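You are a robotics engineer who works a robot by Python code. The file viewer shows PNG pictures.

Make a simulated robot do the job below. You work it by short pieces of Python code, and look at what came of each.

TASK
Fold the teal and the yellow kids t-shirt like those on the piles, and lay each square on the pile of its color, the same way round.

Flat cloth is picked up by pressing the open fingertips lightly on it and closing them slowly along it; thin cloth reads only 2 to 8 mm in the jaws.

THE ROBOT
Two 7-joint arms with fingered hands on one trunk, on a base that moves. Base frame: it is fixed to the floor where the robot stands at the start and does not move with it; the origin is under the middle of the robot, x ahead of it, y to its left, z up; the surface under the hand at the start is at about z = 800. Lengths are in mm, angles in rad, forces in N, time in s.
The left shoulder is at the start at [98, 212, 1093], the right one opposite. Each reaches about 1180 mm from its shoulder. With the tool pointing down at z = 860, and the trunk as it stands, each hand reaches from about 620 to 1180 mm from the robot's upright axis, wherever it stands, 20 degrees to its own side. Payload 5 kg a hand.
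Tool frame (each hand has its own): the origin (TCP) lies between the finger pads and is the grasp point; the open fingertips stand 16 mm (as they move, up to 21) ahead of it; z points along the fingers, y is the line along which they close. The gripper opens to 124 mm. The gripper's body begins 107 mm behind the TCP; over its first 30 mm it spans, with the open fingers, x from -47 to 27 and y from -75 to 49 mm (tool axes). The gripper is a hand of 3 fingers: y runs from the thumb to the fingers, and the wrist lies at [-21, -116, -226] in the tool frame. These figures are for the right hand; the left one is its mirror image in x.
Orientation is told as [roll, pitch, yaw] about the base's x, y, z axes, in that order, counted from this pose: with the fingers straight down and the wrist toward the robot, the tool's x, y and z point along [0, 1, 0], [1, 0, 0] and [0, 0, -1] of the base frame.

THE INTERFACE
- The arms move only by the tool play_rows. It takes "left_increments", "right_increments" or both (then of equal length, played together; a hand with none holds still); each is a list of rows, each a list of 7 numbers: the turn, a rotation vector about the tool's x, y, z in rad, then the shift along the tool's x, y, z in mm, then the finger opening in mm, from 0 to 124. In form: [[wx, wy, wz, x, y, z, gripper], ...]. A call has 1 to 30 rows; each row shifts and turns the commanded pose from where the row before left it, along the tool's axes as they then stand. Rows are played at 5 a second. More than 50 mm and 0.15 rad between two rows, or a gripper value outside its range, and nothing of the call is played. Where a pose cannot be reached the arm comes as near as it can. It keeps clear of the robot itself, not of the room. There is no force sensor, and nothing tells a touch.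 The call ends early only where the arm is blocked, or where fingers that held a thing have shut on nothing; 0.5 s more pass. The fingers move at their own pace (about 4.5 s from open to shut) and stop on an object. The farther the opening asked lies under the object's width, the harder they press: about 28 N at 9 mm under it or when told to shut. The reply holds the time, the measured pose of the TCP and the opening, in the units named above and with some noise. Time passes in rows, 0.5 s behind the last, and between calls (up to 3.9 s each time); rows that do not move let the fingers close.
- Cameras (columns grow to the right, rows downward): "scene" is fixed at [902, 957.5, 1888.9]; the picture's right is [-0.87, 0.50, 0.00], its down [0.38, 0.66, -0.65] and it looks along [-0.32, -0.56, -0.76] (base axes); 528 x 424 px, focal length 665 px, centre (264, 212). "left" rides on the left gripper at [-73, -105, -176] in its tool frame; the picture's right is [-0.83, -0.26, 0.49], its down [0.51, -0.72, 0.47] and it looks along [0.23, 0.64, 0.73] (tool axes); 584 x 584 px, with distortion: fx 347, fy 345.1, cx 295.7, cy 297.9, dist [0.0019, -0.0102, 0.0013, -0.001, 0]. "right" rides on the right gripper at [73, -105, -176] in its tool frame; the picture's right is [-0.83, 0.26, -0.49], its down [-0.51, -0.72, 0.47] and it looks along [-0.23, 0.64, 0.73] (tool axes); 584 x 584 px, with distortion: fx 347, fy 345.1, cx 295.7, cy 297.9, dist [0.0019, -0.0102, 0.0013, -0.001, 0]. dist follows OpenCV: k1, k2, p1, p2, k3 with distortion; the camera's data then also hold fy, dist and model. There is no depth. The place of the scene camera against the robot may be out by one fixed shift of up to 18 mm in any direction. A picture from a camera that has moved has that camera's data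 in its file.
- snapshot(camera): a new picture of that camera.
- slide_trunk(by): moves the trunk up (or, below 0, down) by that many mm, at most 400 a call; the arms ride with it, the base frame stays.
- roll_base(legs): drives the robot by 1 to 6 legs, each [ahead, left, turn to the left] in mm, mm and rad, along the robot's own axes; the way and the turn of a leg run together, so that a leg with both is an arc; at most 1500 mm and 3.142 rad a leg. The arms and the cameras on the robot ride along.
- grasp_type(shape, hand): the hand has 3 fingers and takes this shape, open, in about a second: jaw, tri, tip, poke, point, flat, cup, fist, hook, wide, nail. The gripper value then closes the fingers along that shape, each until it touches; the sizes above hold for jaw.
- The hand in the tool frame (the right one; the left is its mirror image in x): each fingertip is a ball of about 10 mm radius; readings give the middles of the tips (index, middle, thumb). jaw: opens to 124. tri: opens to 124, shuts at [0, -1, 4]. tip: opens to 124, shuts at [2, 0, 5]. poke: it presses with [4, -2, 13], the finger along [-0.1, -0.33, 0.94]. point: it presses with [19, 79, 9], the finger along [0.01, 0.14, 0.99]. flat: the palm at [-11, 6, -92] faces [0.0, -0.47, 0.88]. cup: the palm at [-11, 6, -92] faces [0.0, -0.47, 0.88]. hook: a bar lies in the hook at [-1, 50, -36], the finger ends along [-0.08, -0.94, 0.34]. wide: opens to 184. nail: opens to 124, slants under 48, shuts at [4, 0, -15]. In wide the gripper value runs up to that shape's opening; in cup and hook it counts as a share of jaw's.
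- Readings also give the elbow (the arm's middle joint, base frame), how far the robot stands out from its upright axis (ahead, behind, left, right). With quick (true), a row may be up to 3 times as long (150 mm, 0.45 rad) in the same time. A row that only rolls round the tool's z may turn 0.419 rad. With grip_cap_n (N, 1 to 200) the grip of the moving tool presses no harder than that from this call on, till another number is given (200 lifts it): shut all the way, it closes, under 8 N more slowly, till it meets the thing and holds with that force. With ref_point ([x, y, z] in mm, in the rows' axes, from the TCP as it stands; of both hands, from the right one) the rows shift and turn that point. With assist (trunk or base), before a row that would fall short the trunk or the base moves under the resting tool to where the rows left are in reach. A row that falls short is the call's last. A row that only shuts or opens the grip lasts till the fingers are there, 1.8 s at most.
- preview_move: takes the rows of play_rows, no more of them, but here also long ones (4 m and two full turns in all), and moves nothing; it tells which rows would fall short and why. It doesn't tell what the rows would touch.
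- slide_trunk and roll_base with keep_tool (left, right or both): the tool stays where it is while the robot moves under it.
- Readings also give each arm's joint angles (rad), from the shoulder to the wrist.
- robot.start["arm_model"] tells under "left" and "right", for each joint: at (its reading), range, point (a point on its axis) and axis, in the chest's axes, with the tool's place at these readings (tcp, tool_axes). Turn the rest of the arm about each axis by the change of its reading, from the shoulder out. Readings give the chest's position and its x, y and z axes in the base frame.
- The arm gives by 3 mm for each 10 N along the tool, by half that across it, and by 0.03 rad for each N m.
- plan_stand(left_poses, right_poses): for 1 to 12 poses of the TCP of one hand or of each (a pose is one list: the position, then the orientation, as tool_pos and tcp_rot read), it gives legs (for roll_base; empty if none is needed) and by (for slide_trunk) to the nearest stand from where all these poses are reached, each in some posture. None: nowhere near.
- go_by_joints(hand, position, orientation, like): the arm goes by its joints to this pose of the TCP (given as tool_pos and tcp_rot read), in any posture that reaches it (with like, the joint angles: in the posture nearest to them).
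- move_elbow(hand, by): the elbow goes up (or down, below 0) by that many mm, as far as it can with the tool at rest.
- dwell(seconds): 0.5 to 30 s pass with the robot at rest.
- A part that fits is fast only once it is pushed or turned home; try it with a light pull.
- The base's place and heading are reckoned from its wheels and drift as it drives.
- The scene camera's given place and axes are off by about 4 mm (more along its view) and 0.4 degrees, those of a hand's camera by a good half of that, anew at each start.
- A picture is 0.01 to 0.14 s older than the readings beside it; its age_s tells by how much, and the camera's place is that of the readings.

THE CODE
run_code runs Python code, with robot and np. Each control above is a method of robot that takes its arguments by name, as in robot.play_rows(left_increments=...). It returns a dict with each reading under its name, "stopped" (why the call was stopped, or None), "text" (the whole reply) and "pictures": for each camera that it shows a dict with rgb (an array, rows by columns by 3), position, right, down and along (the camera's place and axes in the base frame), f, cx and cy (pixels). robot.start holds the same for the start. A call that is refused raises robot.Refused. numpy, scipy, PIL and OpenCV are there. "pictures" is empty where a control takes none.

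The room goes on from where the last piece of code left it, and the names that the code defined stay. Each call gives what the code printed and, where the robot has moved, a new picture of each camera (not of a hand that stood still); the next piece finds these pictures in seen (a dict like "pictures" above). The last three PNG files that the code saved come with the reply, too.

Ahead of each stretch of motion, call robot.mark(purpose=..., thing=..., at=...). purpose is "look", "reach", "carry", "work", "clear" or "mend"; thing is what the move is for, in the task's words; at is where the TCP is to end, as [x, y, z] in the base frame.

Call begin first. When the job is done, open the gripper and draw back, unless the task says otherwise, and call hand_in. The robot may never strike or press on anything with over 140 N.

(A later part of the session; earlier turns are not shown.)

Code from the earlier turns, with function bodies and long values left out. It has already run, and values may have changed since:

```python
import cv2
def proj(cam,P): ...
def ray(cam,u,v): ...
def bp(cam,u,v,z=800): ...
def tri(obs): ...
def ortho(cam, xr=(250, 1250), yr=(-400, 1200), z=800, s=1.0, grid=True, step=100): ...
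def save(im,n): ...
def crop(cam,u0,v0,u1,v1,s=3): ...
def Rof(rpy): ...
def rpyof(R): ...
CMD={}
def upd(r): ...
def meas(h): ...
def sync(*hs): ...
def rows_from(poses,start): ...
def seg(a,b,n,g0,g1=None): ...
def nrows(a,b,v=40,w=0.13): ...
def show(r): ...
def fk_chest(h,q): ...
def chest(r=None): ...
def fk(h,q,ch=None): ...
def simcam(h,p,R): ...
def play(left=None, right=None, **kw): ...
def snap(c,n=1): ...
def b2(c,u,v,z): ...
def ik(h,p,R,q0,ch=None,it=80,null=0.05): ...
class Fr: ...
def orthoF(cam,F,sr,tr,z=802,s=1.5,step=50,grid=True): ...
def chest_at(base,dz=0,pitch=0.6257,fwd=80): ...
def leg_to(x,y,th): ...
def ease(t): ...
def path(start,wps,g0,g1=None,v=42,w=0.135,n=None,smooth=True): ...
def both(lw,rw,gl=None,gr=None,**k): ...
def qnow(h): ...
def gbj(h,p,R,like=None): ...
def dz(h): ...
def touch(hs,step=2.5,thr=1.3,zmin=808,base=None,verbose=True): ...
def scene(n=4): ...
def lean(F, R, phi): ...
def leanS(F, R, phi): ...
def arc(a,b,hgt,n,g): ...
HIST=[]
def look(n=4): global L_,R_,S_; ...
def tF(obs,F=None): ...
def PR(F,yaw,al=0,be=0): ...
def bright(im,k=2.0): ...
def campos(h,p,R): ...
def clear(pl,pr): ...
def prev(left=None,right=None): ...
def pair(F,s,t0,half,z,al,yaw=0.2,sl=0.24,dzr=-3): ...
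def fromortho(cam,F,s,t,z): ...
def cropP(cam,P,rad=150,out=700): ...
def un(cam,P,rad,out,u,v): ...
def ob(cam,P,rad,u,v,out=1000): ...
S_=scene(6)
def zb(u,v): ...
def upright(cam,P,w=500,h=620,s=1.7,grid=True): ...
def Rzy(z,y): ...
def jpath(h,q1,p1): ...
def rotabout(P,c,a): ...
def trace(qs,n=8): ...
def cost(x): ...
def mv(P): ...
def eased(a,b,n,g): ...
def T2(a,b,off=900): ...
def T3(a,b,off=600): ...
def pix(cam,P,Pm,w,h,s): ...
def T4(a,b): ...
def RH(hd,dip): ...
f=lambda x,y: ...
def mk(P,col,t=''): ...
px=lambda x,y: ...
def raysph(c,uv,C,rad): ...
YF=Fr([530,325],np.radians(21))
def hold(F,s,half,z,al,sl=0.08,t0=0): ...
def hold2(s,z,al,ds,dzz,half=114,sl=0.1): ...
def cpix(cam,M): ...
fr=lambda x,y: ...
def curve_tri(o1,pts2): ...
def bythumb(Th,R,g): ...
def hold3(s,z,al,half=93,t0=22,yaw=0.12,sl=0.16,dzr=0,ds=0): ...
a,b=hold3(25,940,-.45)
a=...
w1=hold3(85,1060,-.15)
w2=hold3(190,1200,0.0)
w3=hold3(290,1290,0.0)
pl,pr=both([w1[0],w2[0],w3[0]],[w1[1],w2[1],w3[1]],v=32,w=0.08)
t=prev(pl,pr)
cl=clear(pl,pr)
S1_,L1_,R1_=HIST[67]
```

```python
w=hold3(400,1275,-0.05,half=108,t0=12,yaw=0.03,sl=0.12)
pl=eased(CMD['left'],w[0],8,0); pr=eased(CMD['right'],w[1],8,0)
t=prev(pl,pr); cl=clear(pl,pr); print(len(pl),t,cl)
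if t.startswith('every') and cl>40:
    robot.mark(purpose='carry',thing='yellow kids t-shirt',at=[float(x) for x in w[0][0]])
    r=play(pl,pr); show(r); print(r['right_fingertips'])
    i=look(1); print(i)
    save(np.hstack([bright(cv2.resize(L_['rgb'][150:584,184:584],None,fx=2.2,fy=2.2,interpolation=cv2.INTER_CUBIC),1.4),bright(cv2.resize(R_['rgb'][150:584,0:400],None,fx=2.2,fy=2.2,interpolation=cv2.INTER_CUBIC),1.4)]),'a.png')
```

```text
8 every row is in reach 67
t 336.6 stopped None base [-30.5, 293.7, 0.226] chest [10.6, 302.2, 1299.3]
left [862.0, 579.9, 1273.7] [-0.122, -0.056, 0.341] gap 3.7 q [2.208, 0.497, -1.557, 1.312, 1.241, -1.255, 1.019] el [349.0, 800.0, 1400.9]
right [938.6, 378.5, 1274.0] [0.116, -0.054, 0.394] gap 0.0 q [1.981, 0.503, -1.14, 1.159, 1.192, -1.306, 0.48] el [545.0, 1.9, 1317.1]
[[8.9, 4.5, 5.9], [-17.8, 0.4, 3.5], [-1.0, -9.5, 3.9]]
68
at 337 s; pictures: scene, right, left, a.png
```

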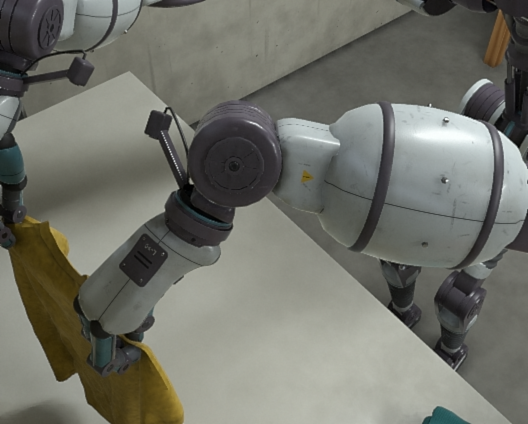

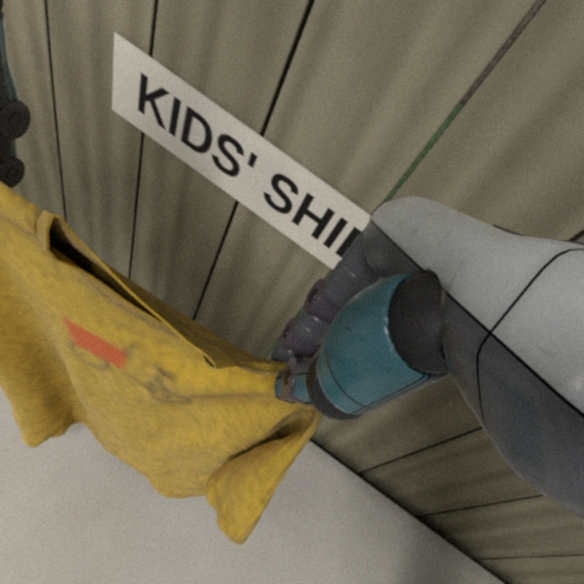

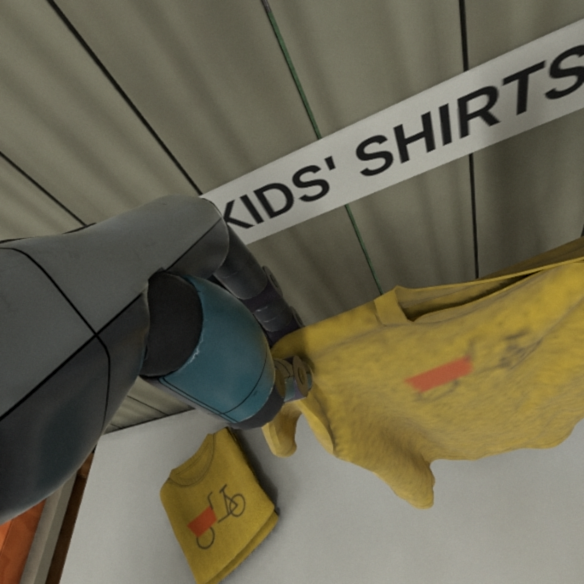

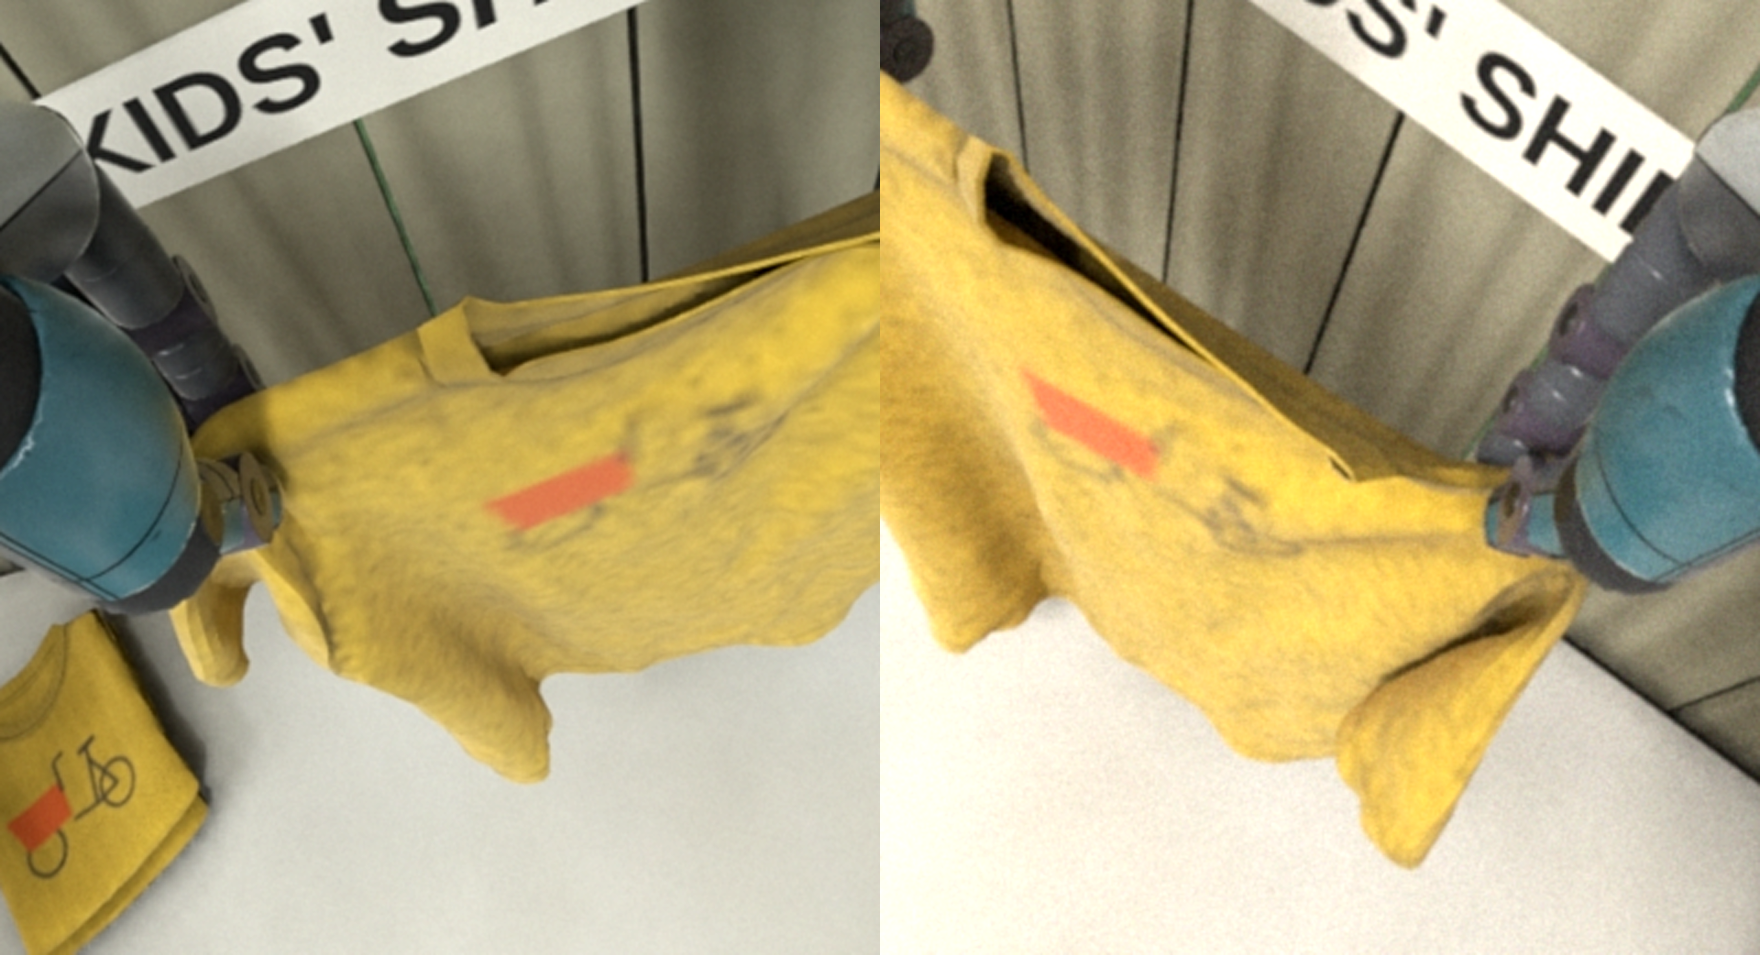

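```python
S2_,L2_,R2_=HIST[68]
pR=CMD['right'][0]; pL=CMD['left'][0]
def loc(P): return np.r_[YF.l(P),P[2]].round()
print('R',loc(pR),'L',loc(pL))
for nm,uv in dict(tip=(243,542),c2=(207,488),top=(318,418)).items():
    for rad in ([140,160,180] if nm!='top' else [40,50]):
        q=raysph(R2_,uv,pR,rad); print(nm,rad,[loc(x) for x in q] if not isinstance(q[0],str) else q)
print('left sleeve 67',tF([(L1_,281,452),(S1_,237,352)],YF),tF([(L1_,281,452),(S1_,200,354)],YF))
print('left sleeve 67',tF([(R1_,0,290),(S1_,200,354)],YF),tF([(R1_,20,322),(L1_,330,461)],YF))
for rad in [130,150,170]:
    q=raysph(L2_,(283,455),pL,rad); print(rad,[loc(x) for x in q])
print('hemL',tF([(R2_,33,445),(L2_,424,506)],YF),'hem mid',tF([(R2_,80,422),(L2_,433,460)],YF),'hemR',tF([(R2_,175,497),(L2_,552,443)],YF))
im=bright(cv2.resize(S1_['rgb'][140:424,40:300],None,fx=3.6,fy=3.6,interpolation=cv2.INTER_CUBIC),1.5); save(im,'a.png')
```

```text
R [ 400.  -96. 1275.] L [ 400.  120. 1275.]
tip 140 [array([ 297.,  -72., 1366.]), array([ 326., -128., 1161.])]
tip 160 [array([ 293.,  -65., 1390.]), array([ 329., -134., 1137.])]
tip 180 [array([ 290.,  -59., 1413.]), array([ 332., -141., 1114.])]
c2 140 [array([ 302.,  -60., 1369.]), array([ 351.,  -92., 1144.])]
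c2 160 [array([ 297.,  -57., 1391.]), array([ 356.,  -95., 1121.])]
c2 180 [array([ 293.,  -54., 1413.]), array([ 361.,  -98., 1099.])]
top 40 [array([ 367., -109., 1293.]), array([ 390., -126., 1251.])]
top 50 [array([ 361., -105., 1305.]), array([ 396., -130., 1239.])]
left sleeve 67 (array([ 300.9,  177.2, 1158.2]), array([0.7, 0.7])) (array([ 316.7,  161.1, 1159.2]), array([21.8, 21.8]))
left sleeve 67 (array([ 310.3,  157.7, 1159.6]), array([24.6, 24.6])) (array([ 275. ,  138.8, 1157.1]), array([1.2, 1.2]))
130 [array([ 316.,  100., 1372.]), array([ 401.,  180., 1160.])]
150 [array([ 309.,   92., 1391.]), array([ 408.,  188., 1141.])]
170 [array([ 301.,   86., 1409.]), array([ 416.,  195., 1123.])]
hemL (array([372.6, 107.6, 867. ]), array([2., 2.])) hem mid (array([410.5,  67. , 909.8]), array([2., 2.])) hemR (array([389.3, -96.2, 822.8]), array([2.8, 2.8]))
at 337 s; pictures: a.png
```

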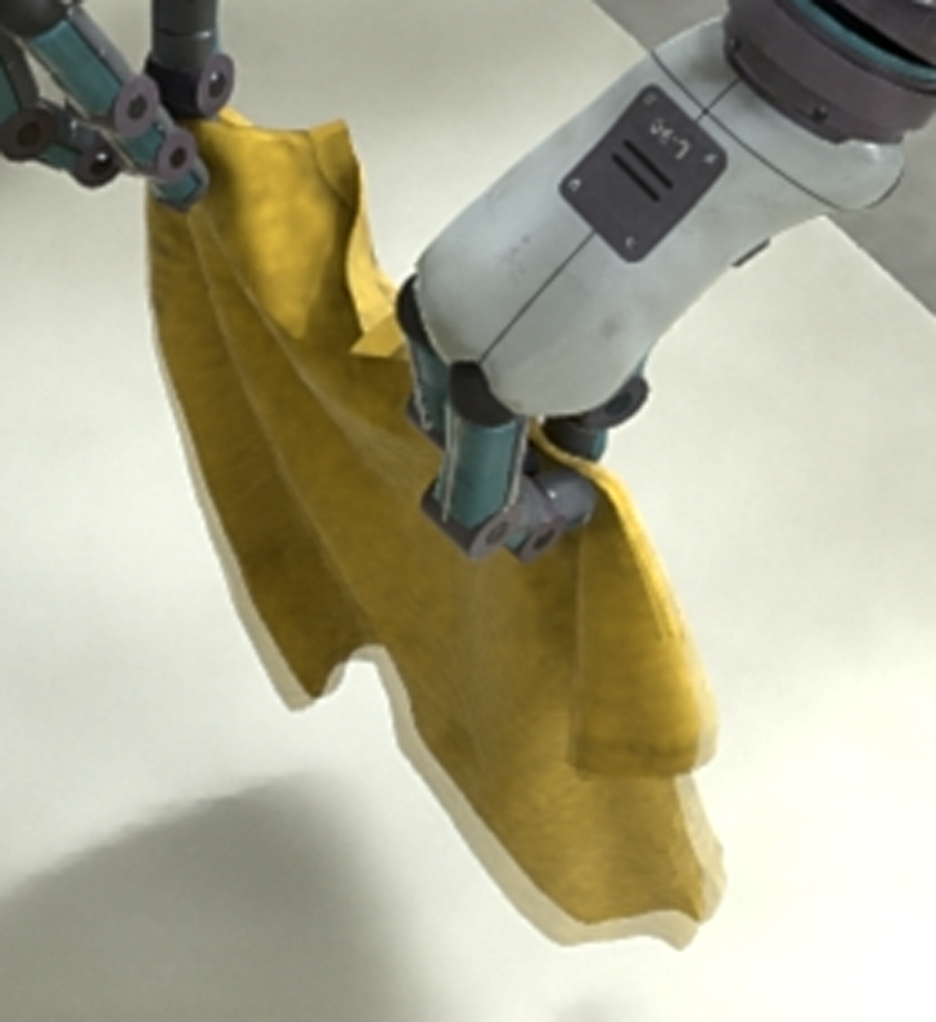

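```python
def hold4(s,z,al,yr,slr,half=108,t0=12,sll=0.12,yl=-0.03):
    return (YF.w(s,t0+half,z),lean(YF,PR(YF,yl,al),sll)),(YF.w(s,t0-half,z),lean(YF,PR(YF,yr,al),-slr))
Wp=[hold4(*a) for a in [(452,1266,-.06,.03,.12),(470,1248,-.08,.05,.12),(450,1215,-.1,.1,.11),(355,1125,-.14,.3,.06),(255,1035,-.2,.5,0),(175,968,-.24,.62,-.05)]]
pl,pr=both([a[0] for a in Wp],[a[1] for a in Wp],v=28)
t=prev(pl,pr); cl=clear(pl,pr); print(len(pl),t,cl)
if t.startswith('every') and cl>40:
    robot.mark(purpose='carry',thing='yellow kids t-shirt',at=[float(x) for x in pl[-1][0]])
    r=play(pl,pr); show(r); print(r['right_fingertips'])
    i=look(2); print(i)
    save(bright(cv2.resize(S_['rgb'][130:424,0:380],None,fx=3,fy=3,interpolation=cv2.INTER_CUBIC),1.3),'a.png')
```

```text
18 every row is in reach 67
t 342.5 stopped None base [-30.6, 293.7, 0.226] chest [10.1, 301.9, 1299.8]
left [650.5, 498.6, 967.3] [-0.122, -0.239, 0.363] gap 3.7 q [1.876, 0.703, -1.801, 2.108, 0.457, -1.34, 1.808] el [291.9, 875.1, 1253.1]
right [727.4, 297.6, 967.4] [-0.045, -0.211, 0.993] gap 0.0 q [1.442, 1.002, -1.196, 1.913, 1.141, -0.749, 0.143] el [412.3, -217.1, 1163.0]
[[8.9, 4.5, 5.9], [-17.8, 0.4, 3.5], [-1.6, -9.5, 3.9]]
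69
at 344 s; pictures: scene, right, left, a.png
```

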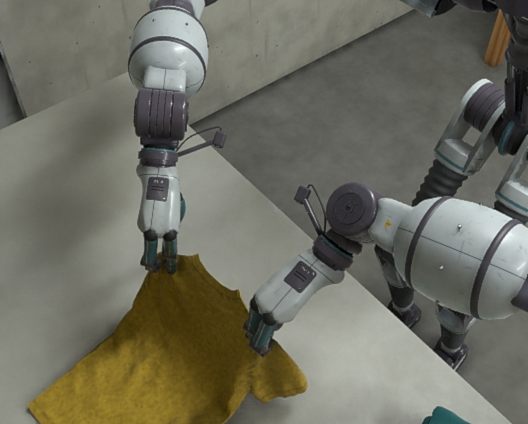

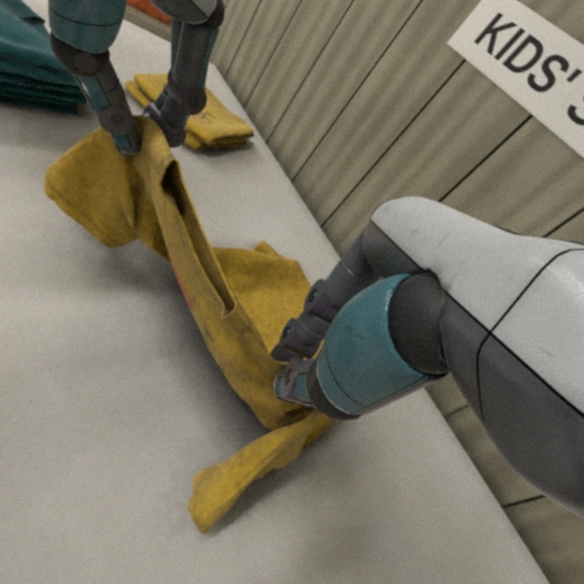

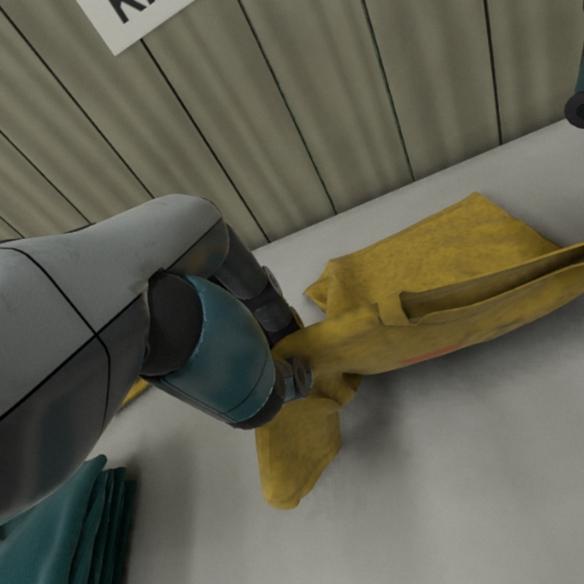

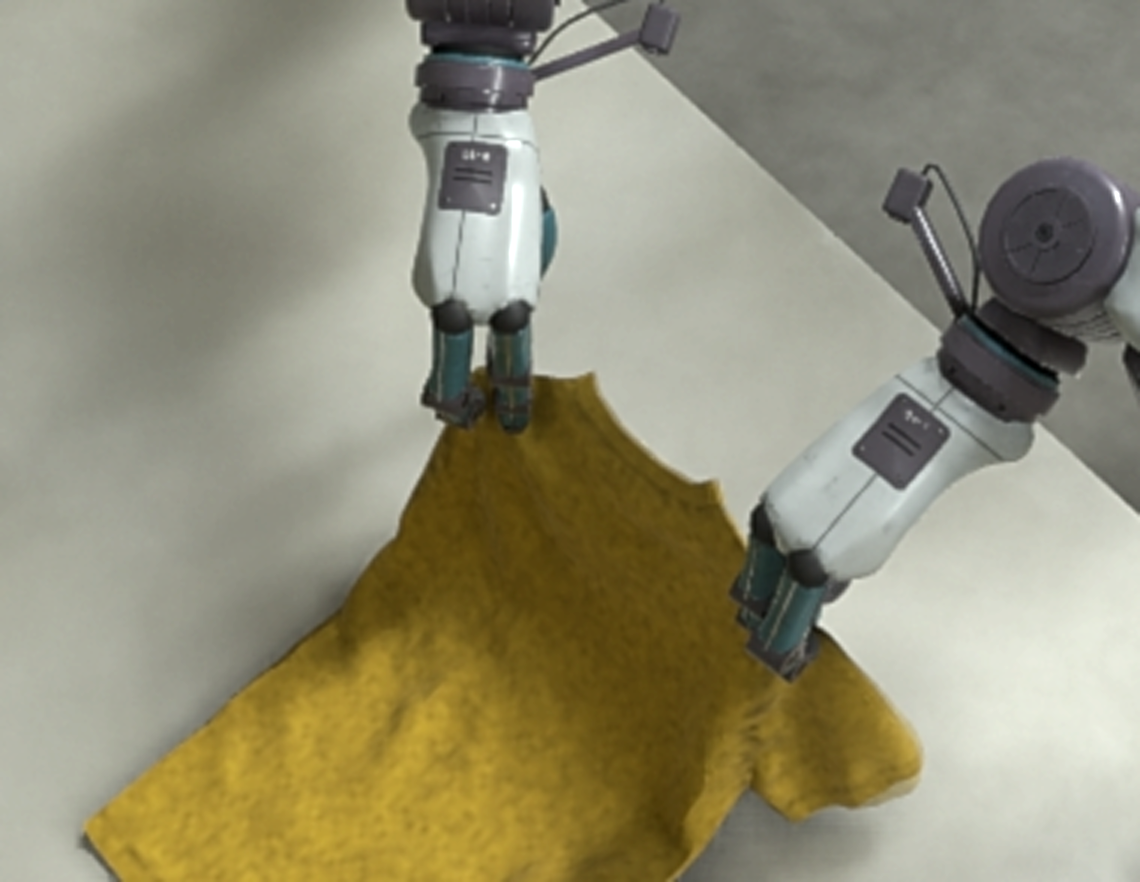

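```python
S3_,L3_,R3_=HIST[69]
pR=CMD['right'][0]; pL=CMD['left'][0]
print('R',loc(pR),'L',loc(pL))
for nm,uv in dict(tip=(205,532),c2=(192,478),c3=(290,460),under=(272,430),top=(332,420)).items():
    for rad in ([140,160,175] if nm!='top' else [40,60]):
        q=raysph(R3_,uv,pR,rad); print(nm,rad,loc(q[1]) if not isinstance(q[0],str) else q)
print('left tip',tF([(L3_,283,506),(R3_,46,190)],YF),tF([(L3_,283,506),(S3_,307,385)],YF))
print('left c2',tF([(L3_,340,440),(R3_,110,246)],YF),tF([(S3_,266,403),(R3_,110,246)],YF))
print('hemR',tF([(S3_,28,408),(L3_,478,192)],YF),'hemL',tF([(R3_,264,241),(L3_,304,292)],YF))
save(np.hstack([orthoF(L3_,YF,(0,560),(-300,300),z=806,s=1.4),orthoF(R3_,YF,(0,560),(-300,300),z=806,s=1.4)]),'a.png')
save(bright(cv2.resize(R3_['rgb'][200:560,130:430],None,fx=3,fy=3,interpolation=cv2.INTER_CUBIC),1.6),'b.png')
```

```text
R [175. -96. 968.] L [175. 120. 968.]
tip 140 [ 137. -147.  843.]
tip 160 [ 147. -150.  820.]
tip 175 [ 155. -152.  803.]
c2 140 [ 153. -112.  831.]
c2 160 [ 163. -112.  809.]
c2 175 [ 171. -112.  794.]
c3 140 [ 227. -149.  849.]
c3 160 [ 240. -151.  833.]
c3 175 [ 250. -153.  821.]
under 140 [ 233. -119.  843.]
under 160 [ 246. -119.  827.]
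under 175 [ 256. -120.  815.]
top 40 [ 184. -133.  958.]
top 60 [ 207. -136.  937.]
left tip (array([157.6, 192.2, 843.6]), array([1.5, 1.5])) (array([154. , 190.8, 851.6]), array([2.6, 2.6]))
left c2 (array([203.2, 136.3, 819.7]), array([2.8, 2.8])) (array([206.3, 146.2, 808. ]), array([1.5, 1.5]))
hemR (array([ 469.7, -159.1,  819.8]), array([3.2, 3.2])) hemL (array([441.2, 124.3, 820.8]), array([1.8, 1.8]))
at 344 s; pictures: a.png, b.png
```

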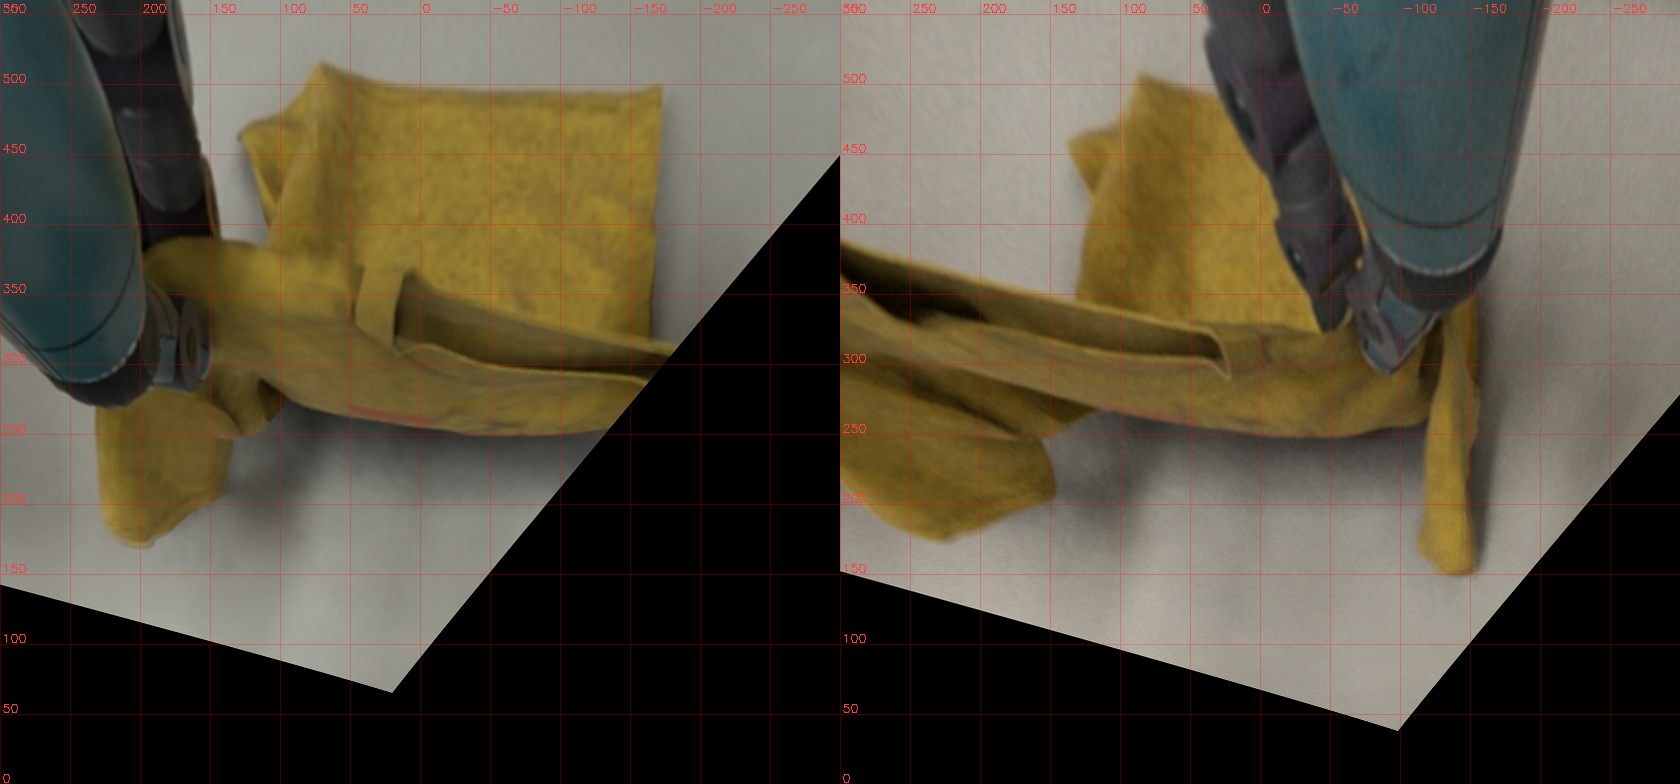

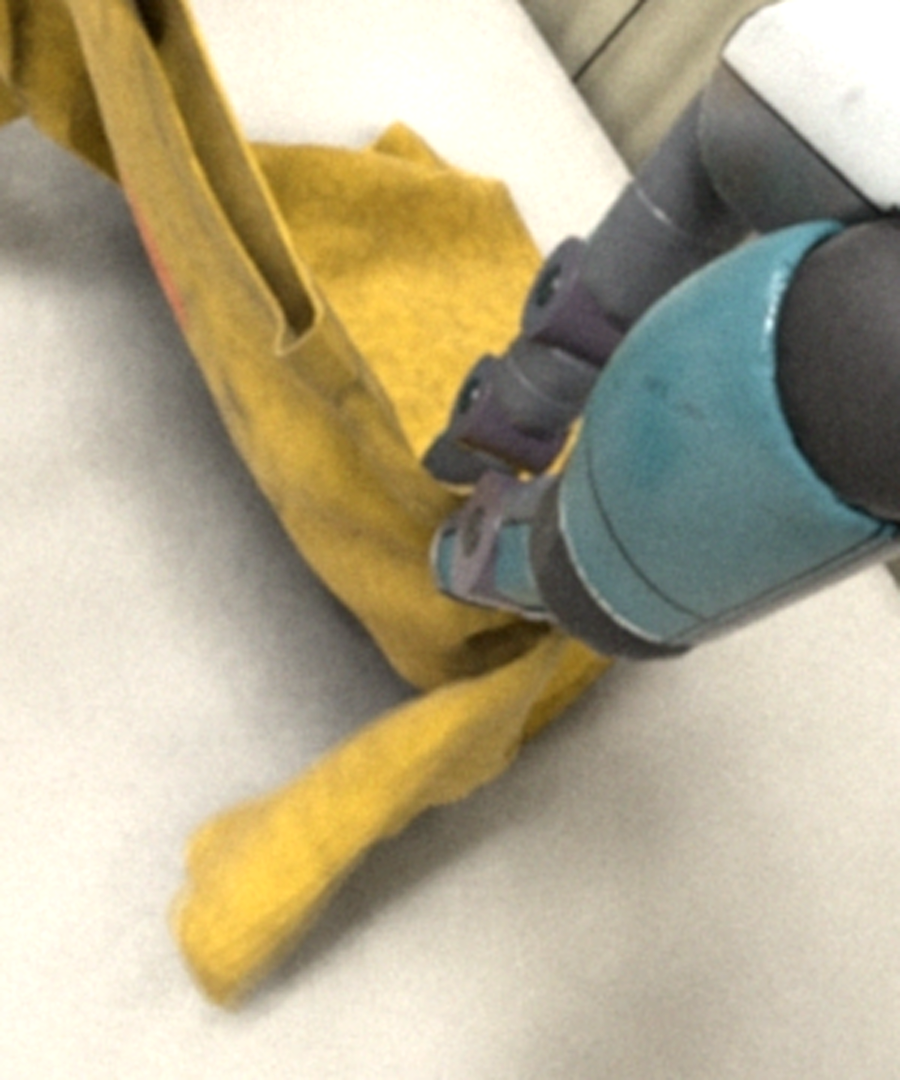

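```python
def hold5(s,z,al,tl,tr,yl,yr,sll,slr):
    return (YF.w(s,tl,z),lean(YF,PR(YF,yl,al),sll)),(YF.w(s,tr,z),lean(YF,PR(YF,yr,al),-slr))
Wp=[hold5(*a) for a in [(163,946,-.26,110,-66,-.12,.6,.14,0),(142,908,-.3,98,-38,-.22,.55,.16,.04),(100,872,-.38,100,-42,-.2,.45,.16,.06)]]
pl,pr=both([a[0] for a in Wp],[a[1] for a in Wp],v=18)
t=prev(pl,pr); cl=clear(pl,pr); print(len(pl),t,cl)
if t.startswith('every') and cl>40:
    robot.mark(purpose='carry',thing='yellow kids t-shirt',at=[float(x) for x in pl[-1][0]])
    r=play(pl,pr); show(r); print(r['right_fingertips'])
    i=look(2); print(i)
    save(orthoF(S_,YF,(-60,520),(-320,320),z=806,s=1.6),'a.png')
```

```text
9 every row is in reach 81
t 347.9 stopped None base [-30.5, 293.7, 0.226] chest [10.9, 302.7, 1300.1]
left [587.5, 453.8, 871.9] [-0.171, -0.405, 0.229] gap 3.7 q [1.649, 0.709, -1.908, 2.189, -0.052, -1.325, 1.937] el [271.0, 872.9, 1165.0]
right [639.2, 321.7, 871.4] [0.056, -0.407, 0.796] gap 0.0 q [0.986, 1.007, -1.028, 2.093, 0.442, -0.571, 0.721] el [334.1, -237.9, 1071.0]
[[8.9, 4.5, 5.9], [-17.8, 0.4, 3.5], [-1.6, -9.5, 3.9]]
70
at 348 s; pictures: scene, right, left, a.png
```

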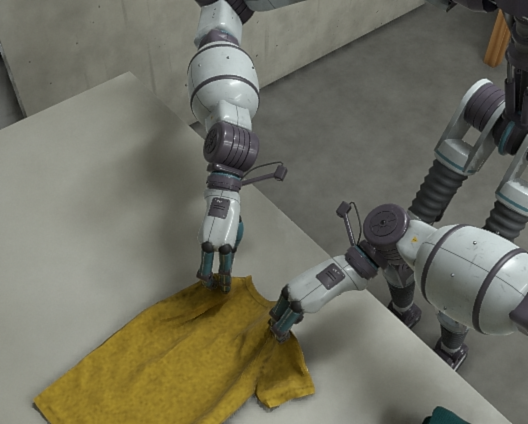

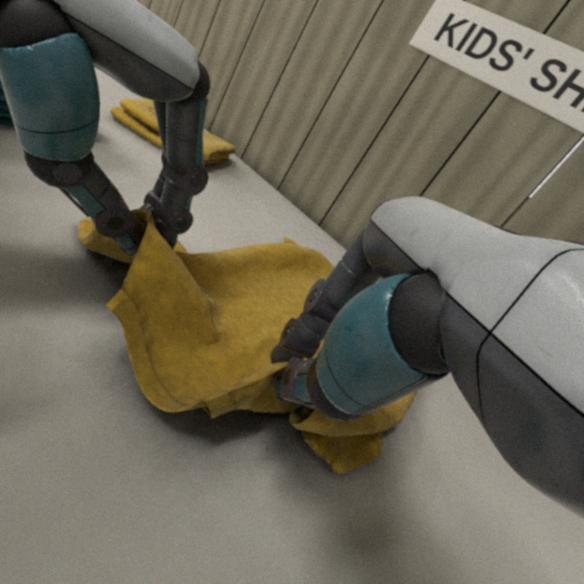

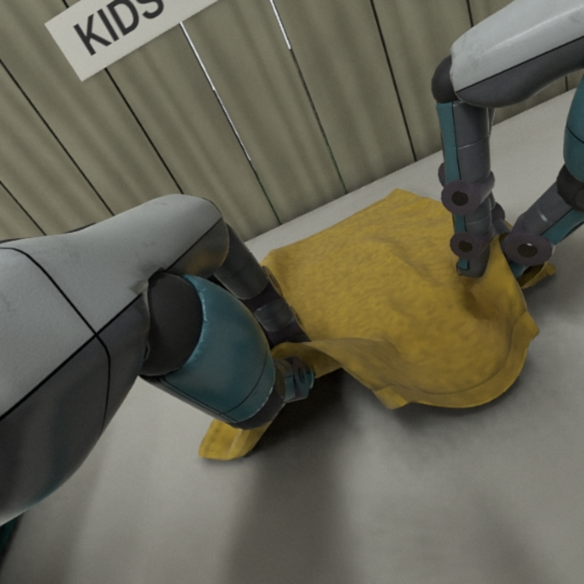

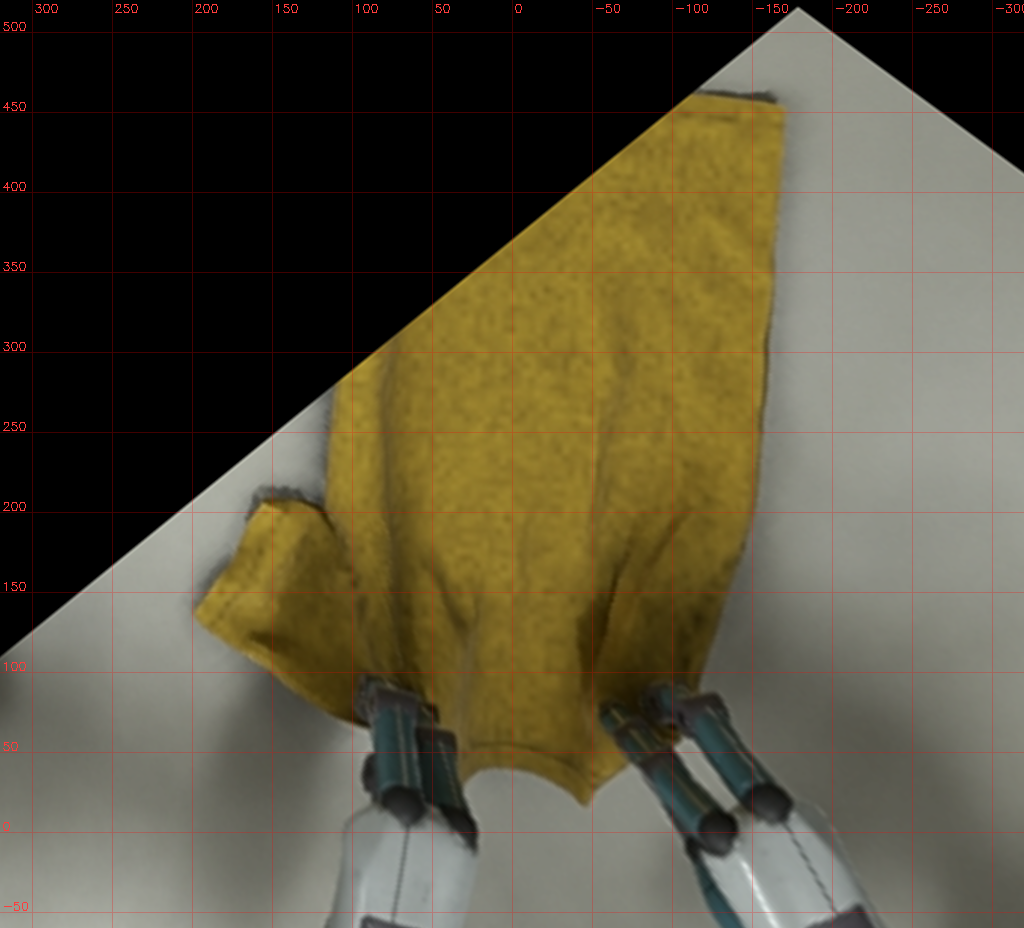

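```python
i=look(5)
save(bright(cv2.resize(R_['rgb'][330:500,230:450],None,fx=5,fy=5,interpolation=cv2.INTER_CUBIC),1.8),'a.png')
save(np.hstack([bright(orthoF(L_,YF,(0,300),(-250,50),z=808,s=2.8),1.5),bright(orthoF(R_,YF,(0,300),(-250,50),z=808,s=2.8),1.5)]),'b.png')
print(loc(R_['position']))
```

```text
[-78. -56. 995.]
at 348 s; pictures: a.png, b.png
```

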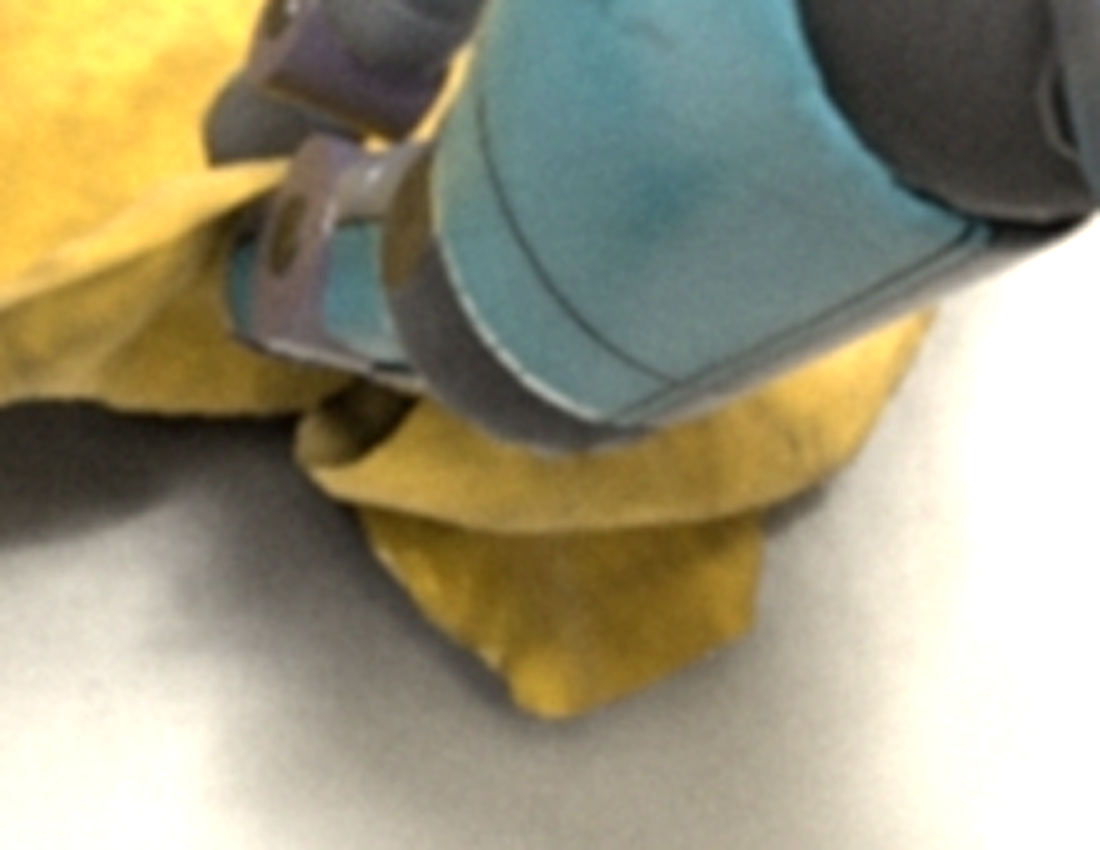

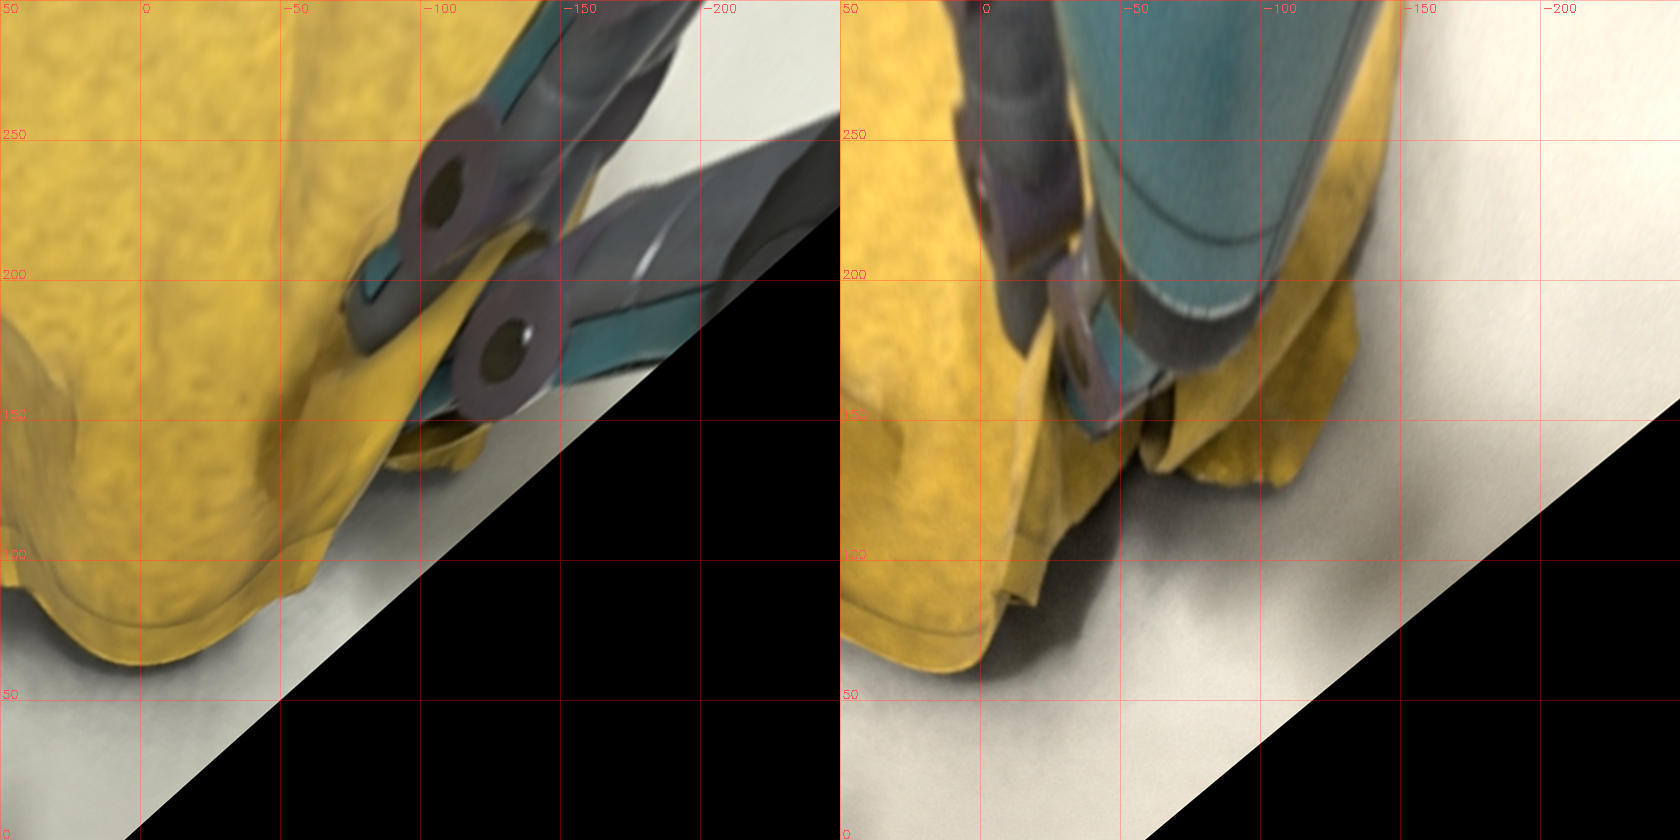

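```python
Wp=[hold5(*a) for a in [(95,868,-.42,110,-18,-.22,.55,.16,.06),(88,845,-.5,118,6,-.24,.62,.16,.08)]]
pl,pr=both([a[0] for a in Wp],[a[1] for a in Wp],v=14)
t=prev(pl,pr); cl=clear(pl,pr); print(len(pl),t,cl)
if t.startswith('every') and cl>40:
    robot.mark(purpose='mend',thing='yellow kids t-shirt',at=[float(x) for x in pr[-1][0]])
    r=play(pl,pr); show(r); print(r['right_fingertips'])
    i=look(3); print(i)
    save(np.hstack([orthoF(S_,YF,(0,330),(-220,260),z=806,s=2),bright(orthoF(R_,YF,(0,330),(-220,260),z=806,s=2),1.3)]),'a.png')
    save(bright(cv2.resize(R_['rgb'][310:520,230:490],None,fx=4,fy=4,interpolation=cv2.INTER_CUBIC),1.8),'b.png')
```

```text
5 every row is in reach 63
t 349.9 stopped None base [-30.6, 293.7, 0.226] chest [10.1, 302.5, 1300.3]
left [569.2, 465.8, 844.3] [-0.187, -0.527, 0.22] gap 3.7 q [1.574, 0.735, -1.974, 2.182, -0.309, -1.34, 2.016] el [248.9, 879.0, 1138.8]
right [610.5, 362.4, 843.8] [0.08, -0.543, 0.946] gap 0.0 q [0.923, 0.965, -1.059, 2.03, 0.407, -0.312, 0.63] el [324.0, -227.2, 1045.1]
[[8.9, 4.5, 5.9], [-17.8, 0.4, 3.5], [-1.6, -9.5, 3.9]]
72
at 350 s; pictures: scene, right, left, a.png, b.png
```

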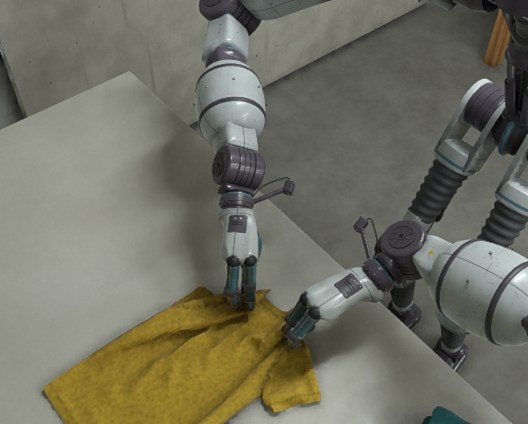

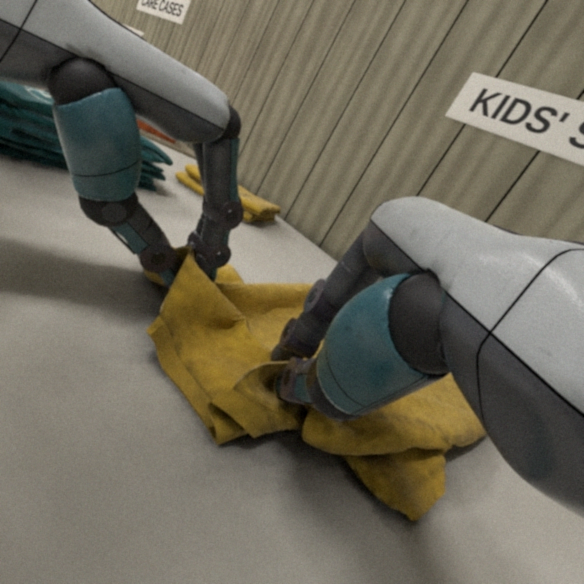

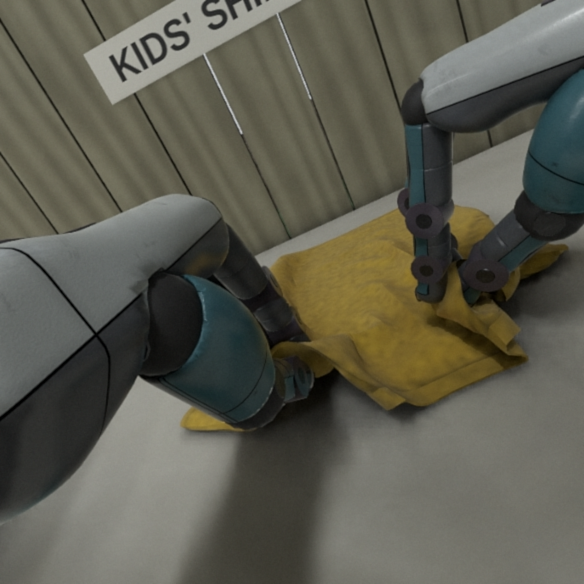

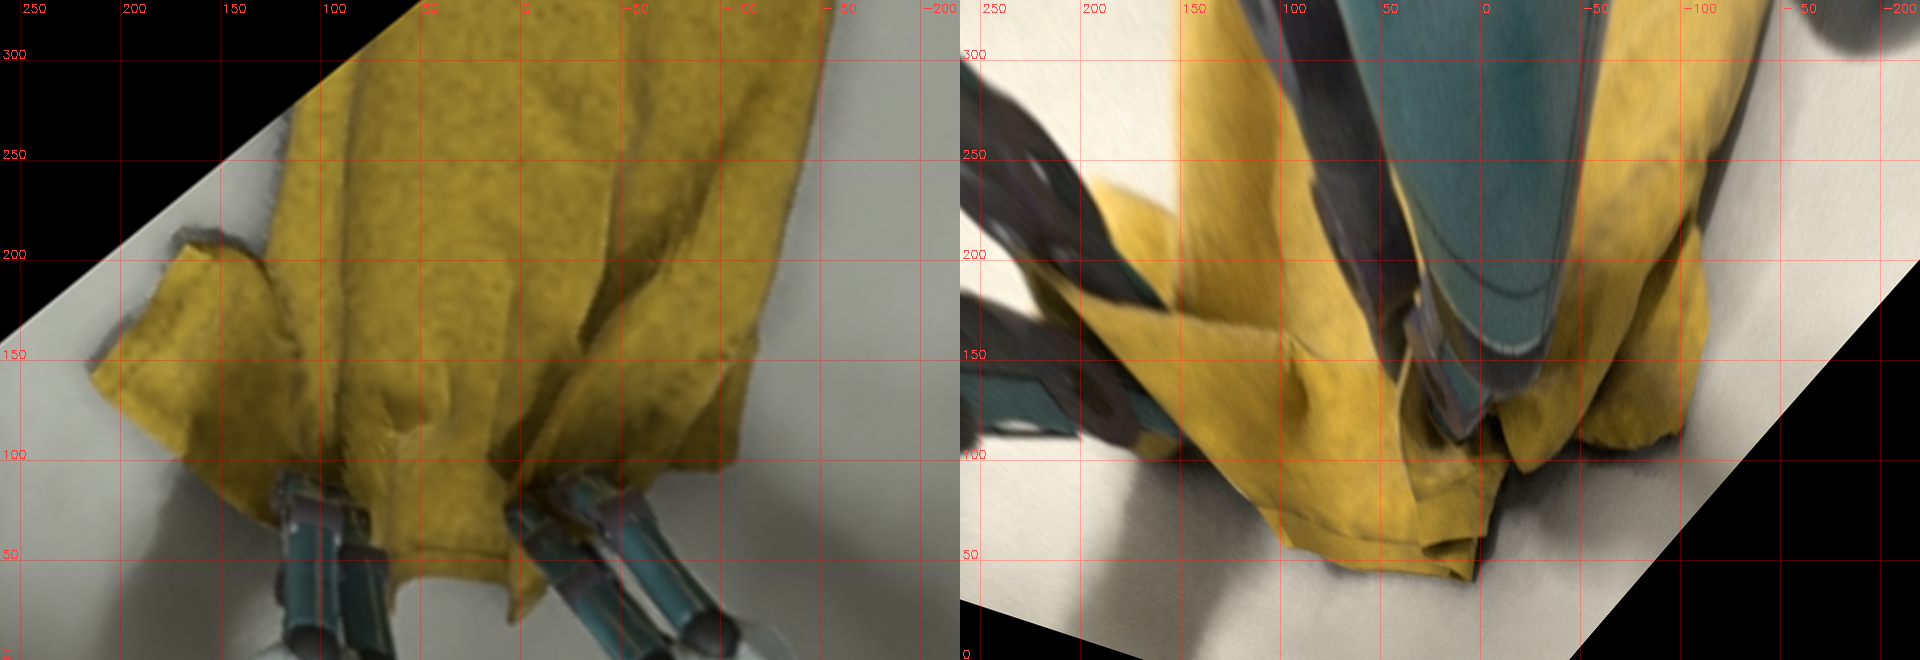

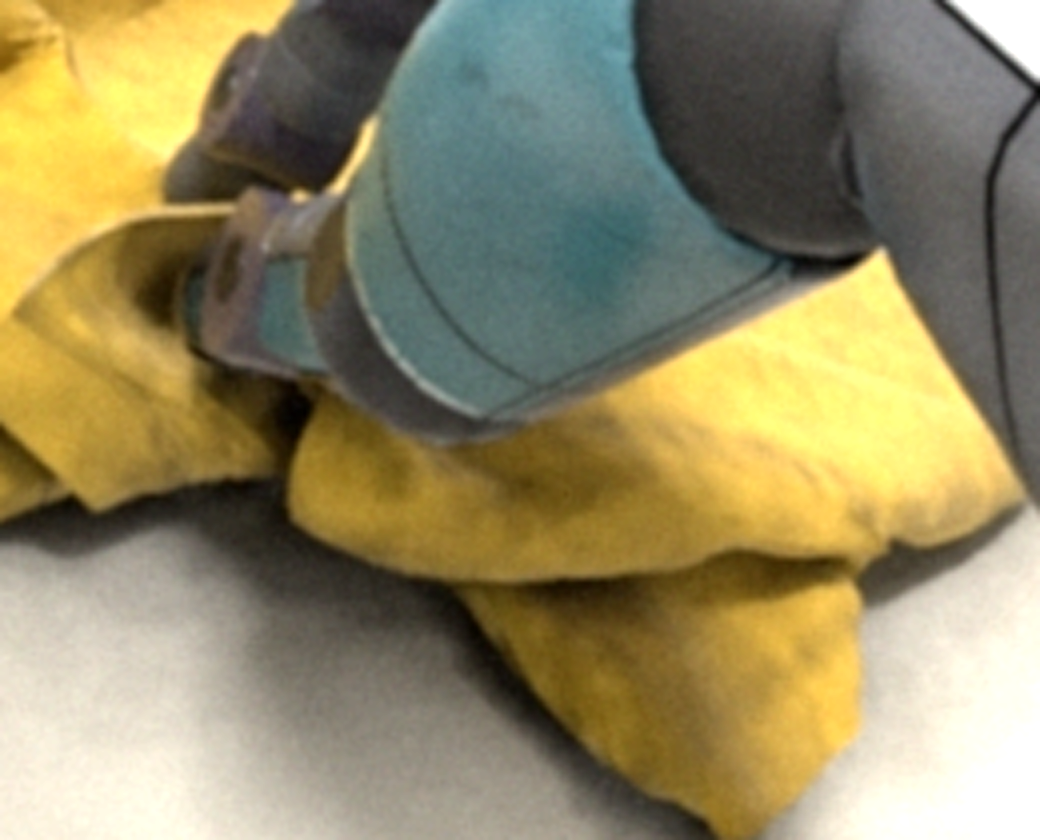

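```python
Wp=[hold5(86,840,-.52,143,32,-.24,.62,.16,.08)]
pl,pr=both([a[0] for a in Wp],[a[1] for a in Wp],v=9)
p,R=pr[-1][:2]
op=[(p+R[:,1]*g*0.3+np.array([0,0,g*0.08]),R,g) for g in [7,14,20,22]]
C=np.array([103,-92]); hd=0.95
Rg=PR(YF,hd,-0.12); u=np.array([np.cos(hd),np.sin(hd)])
over=(YF.w(*(C+5*u),880),Rg)
back=path(op[-1][:2],[(op[-1][0]-R[:,2]*42-R[:,1]*4,R),over],22,30,v=22)
pr2=pr+op+back
t=prev(pl,pr2); cl=clear(pl,pr2); print(len(pl),len(pr2),t,cl)
if t.startswith('every') and cl>40:
    robot.mark(purpose='mend',thing='yellow kids t-shirt',at=[float(x) for x in over[0]])
    r=play(pl,pr2); show(r)
    i=look(3); print(i)
    save(np.hstack([orthoF(S_,YF,(0,300),(-200,200),z=806,s=2.3),bright(orthoF(R_,YF,(0,300),(-200,200),z=806,s=2.3),1.3)]),'a.png')
```

```text
3 14 every row is in reach 60
t 353.9 stopped None base [-30.5, 293.7, 0.226] chest [10.3, 302.3, 1300.5]
left [558.8, 489.0, 838.9] [-0.183, -0.552, 0.218] gap 3.7 q [1.562, 0.787, -1.997, 2.192, -0.377, -1.321, 2.035] el [228.1, 893.8, 1141.0]
right [661.6, 280.6, 878.9] [-0.002, -0.12, 1.32] gap 30.3 q [1.433, 1.026, -1.346, 1.864, 1.529, -0.702, -0.407] el [402.9, -224.9, 1161.0]
73
at 354 s; pictures: scene, right, left, a.png
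```

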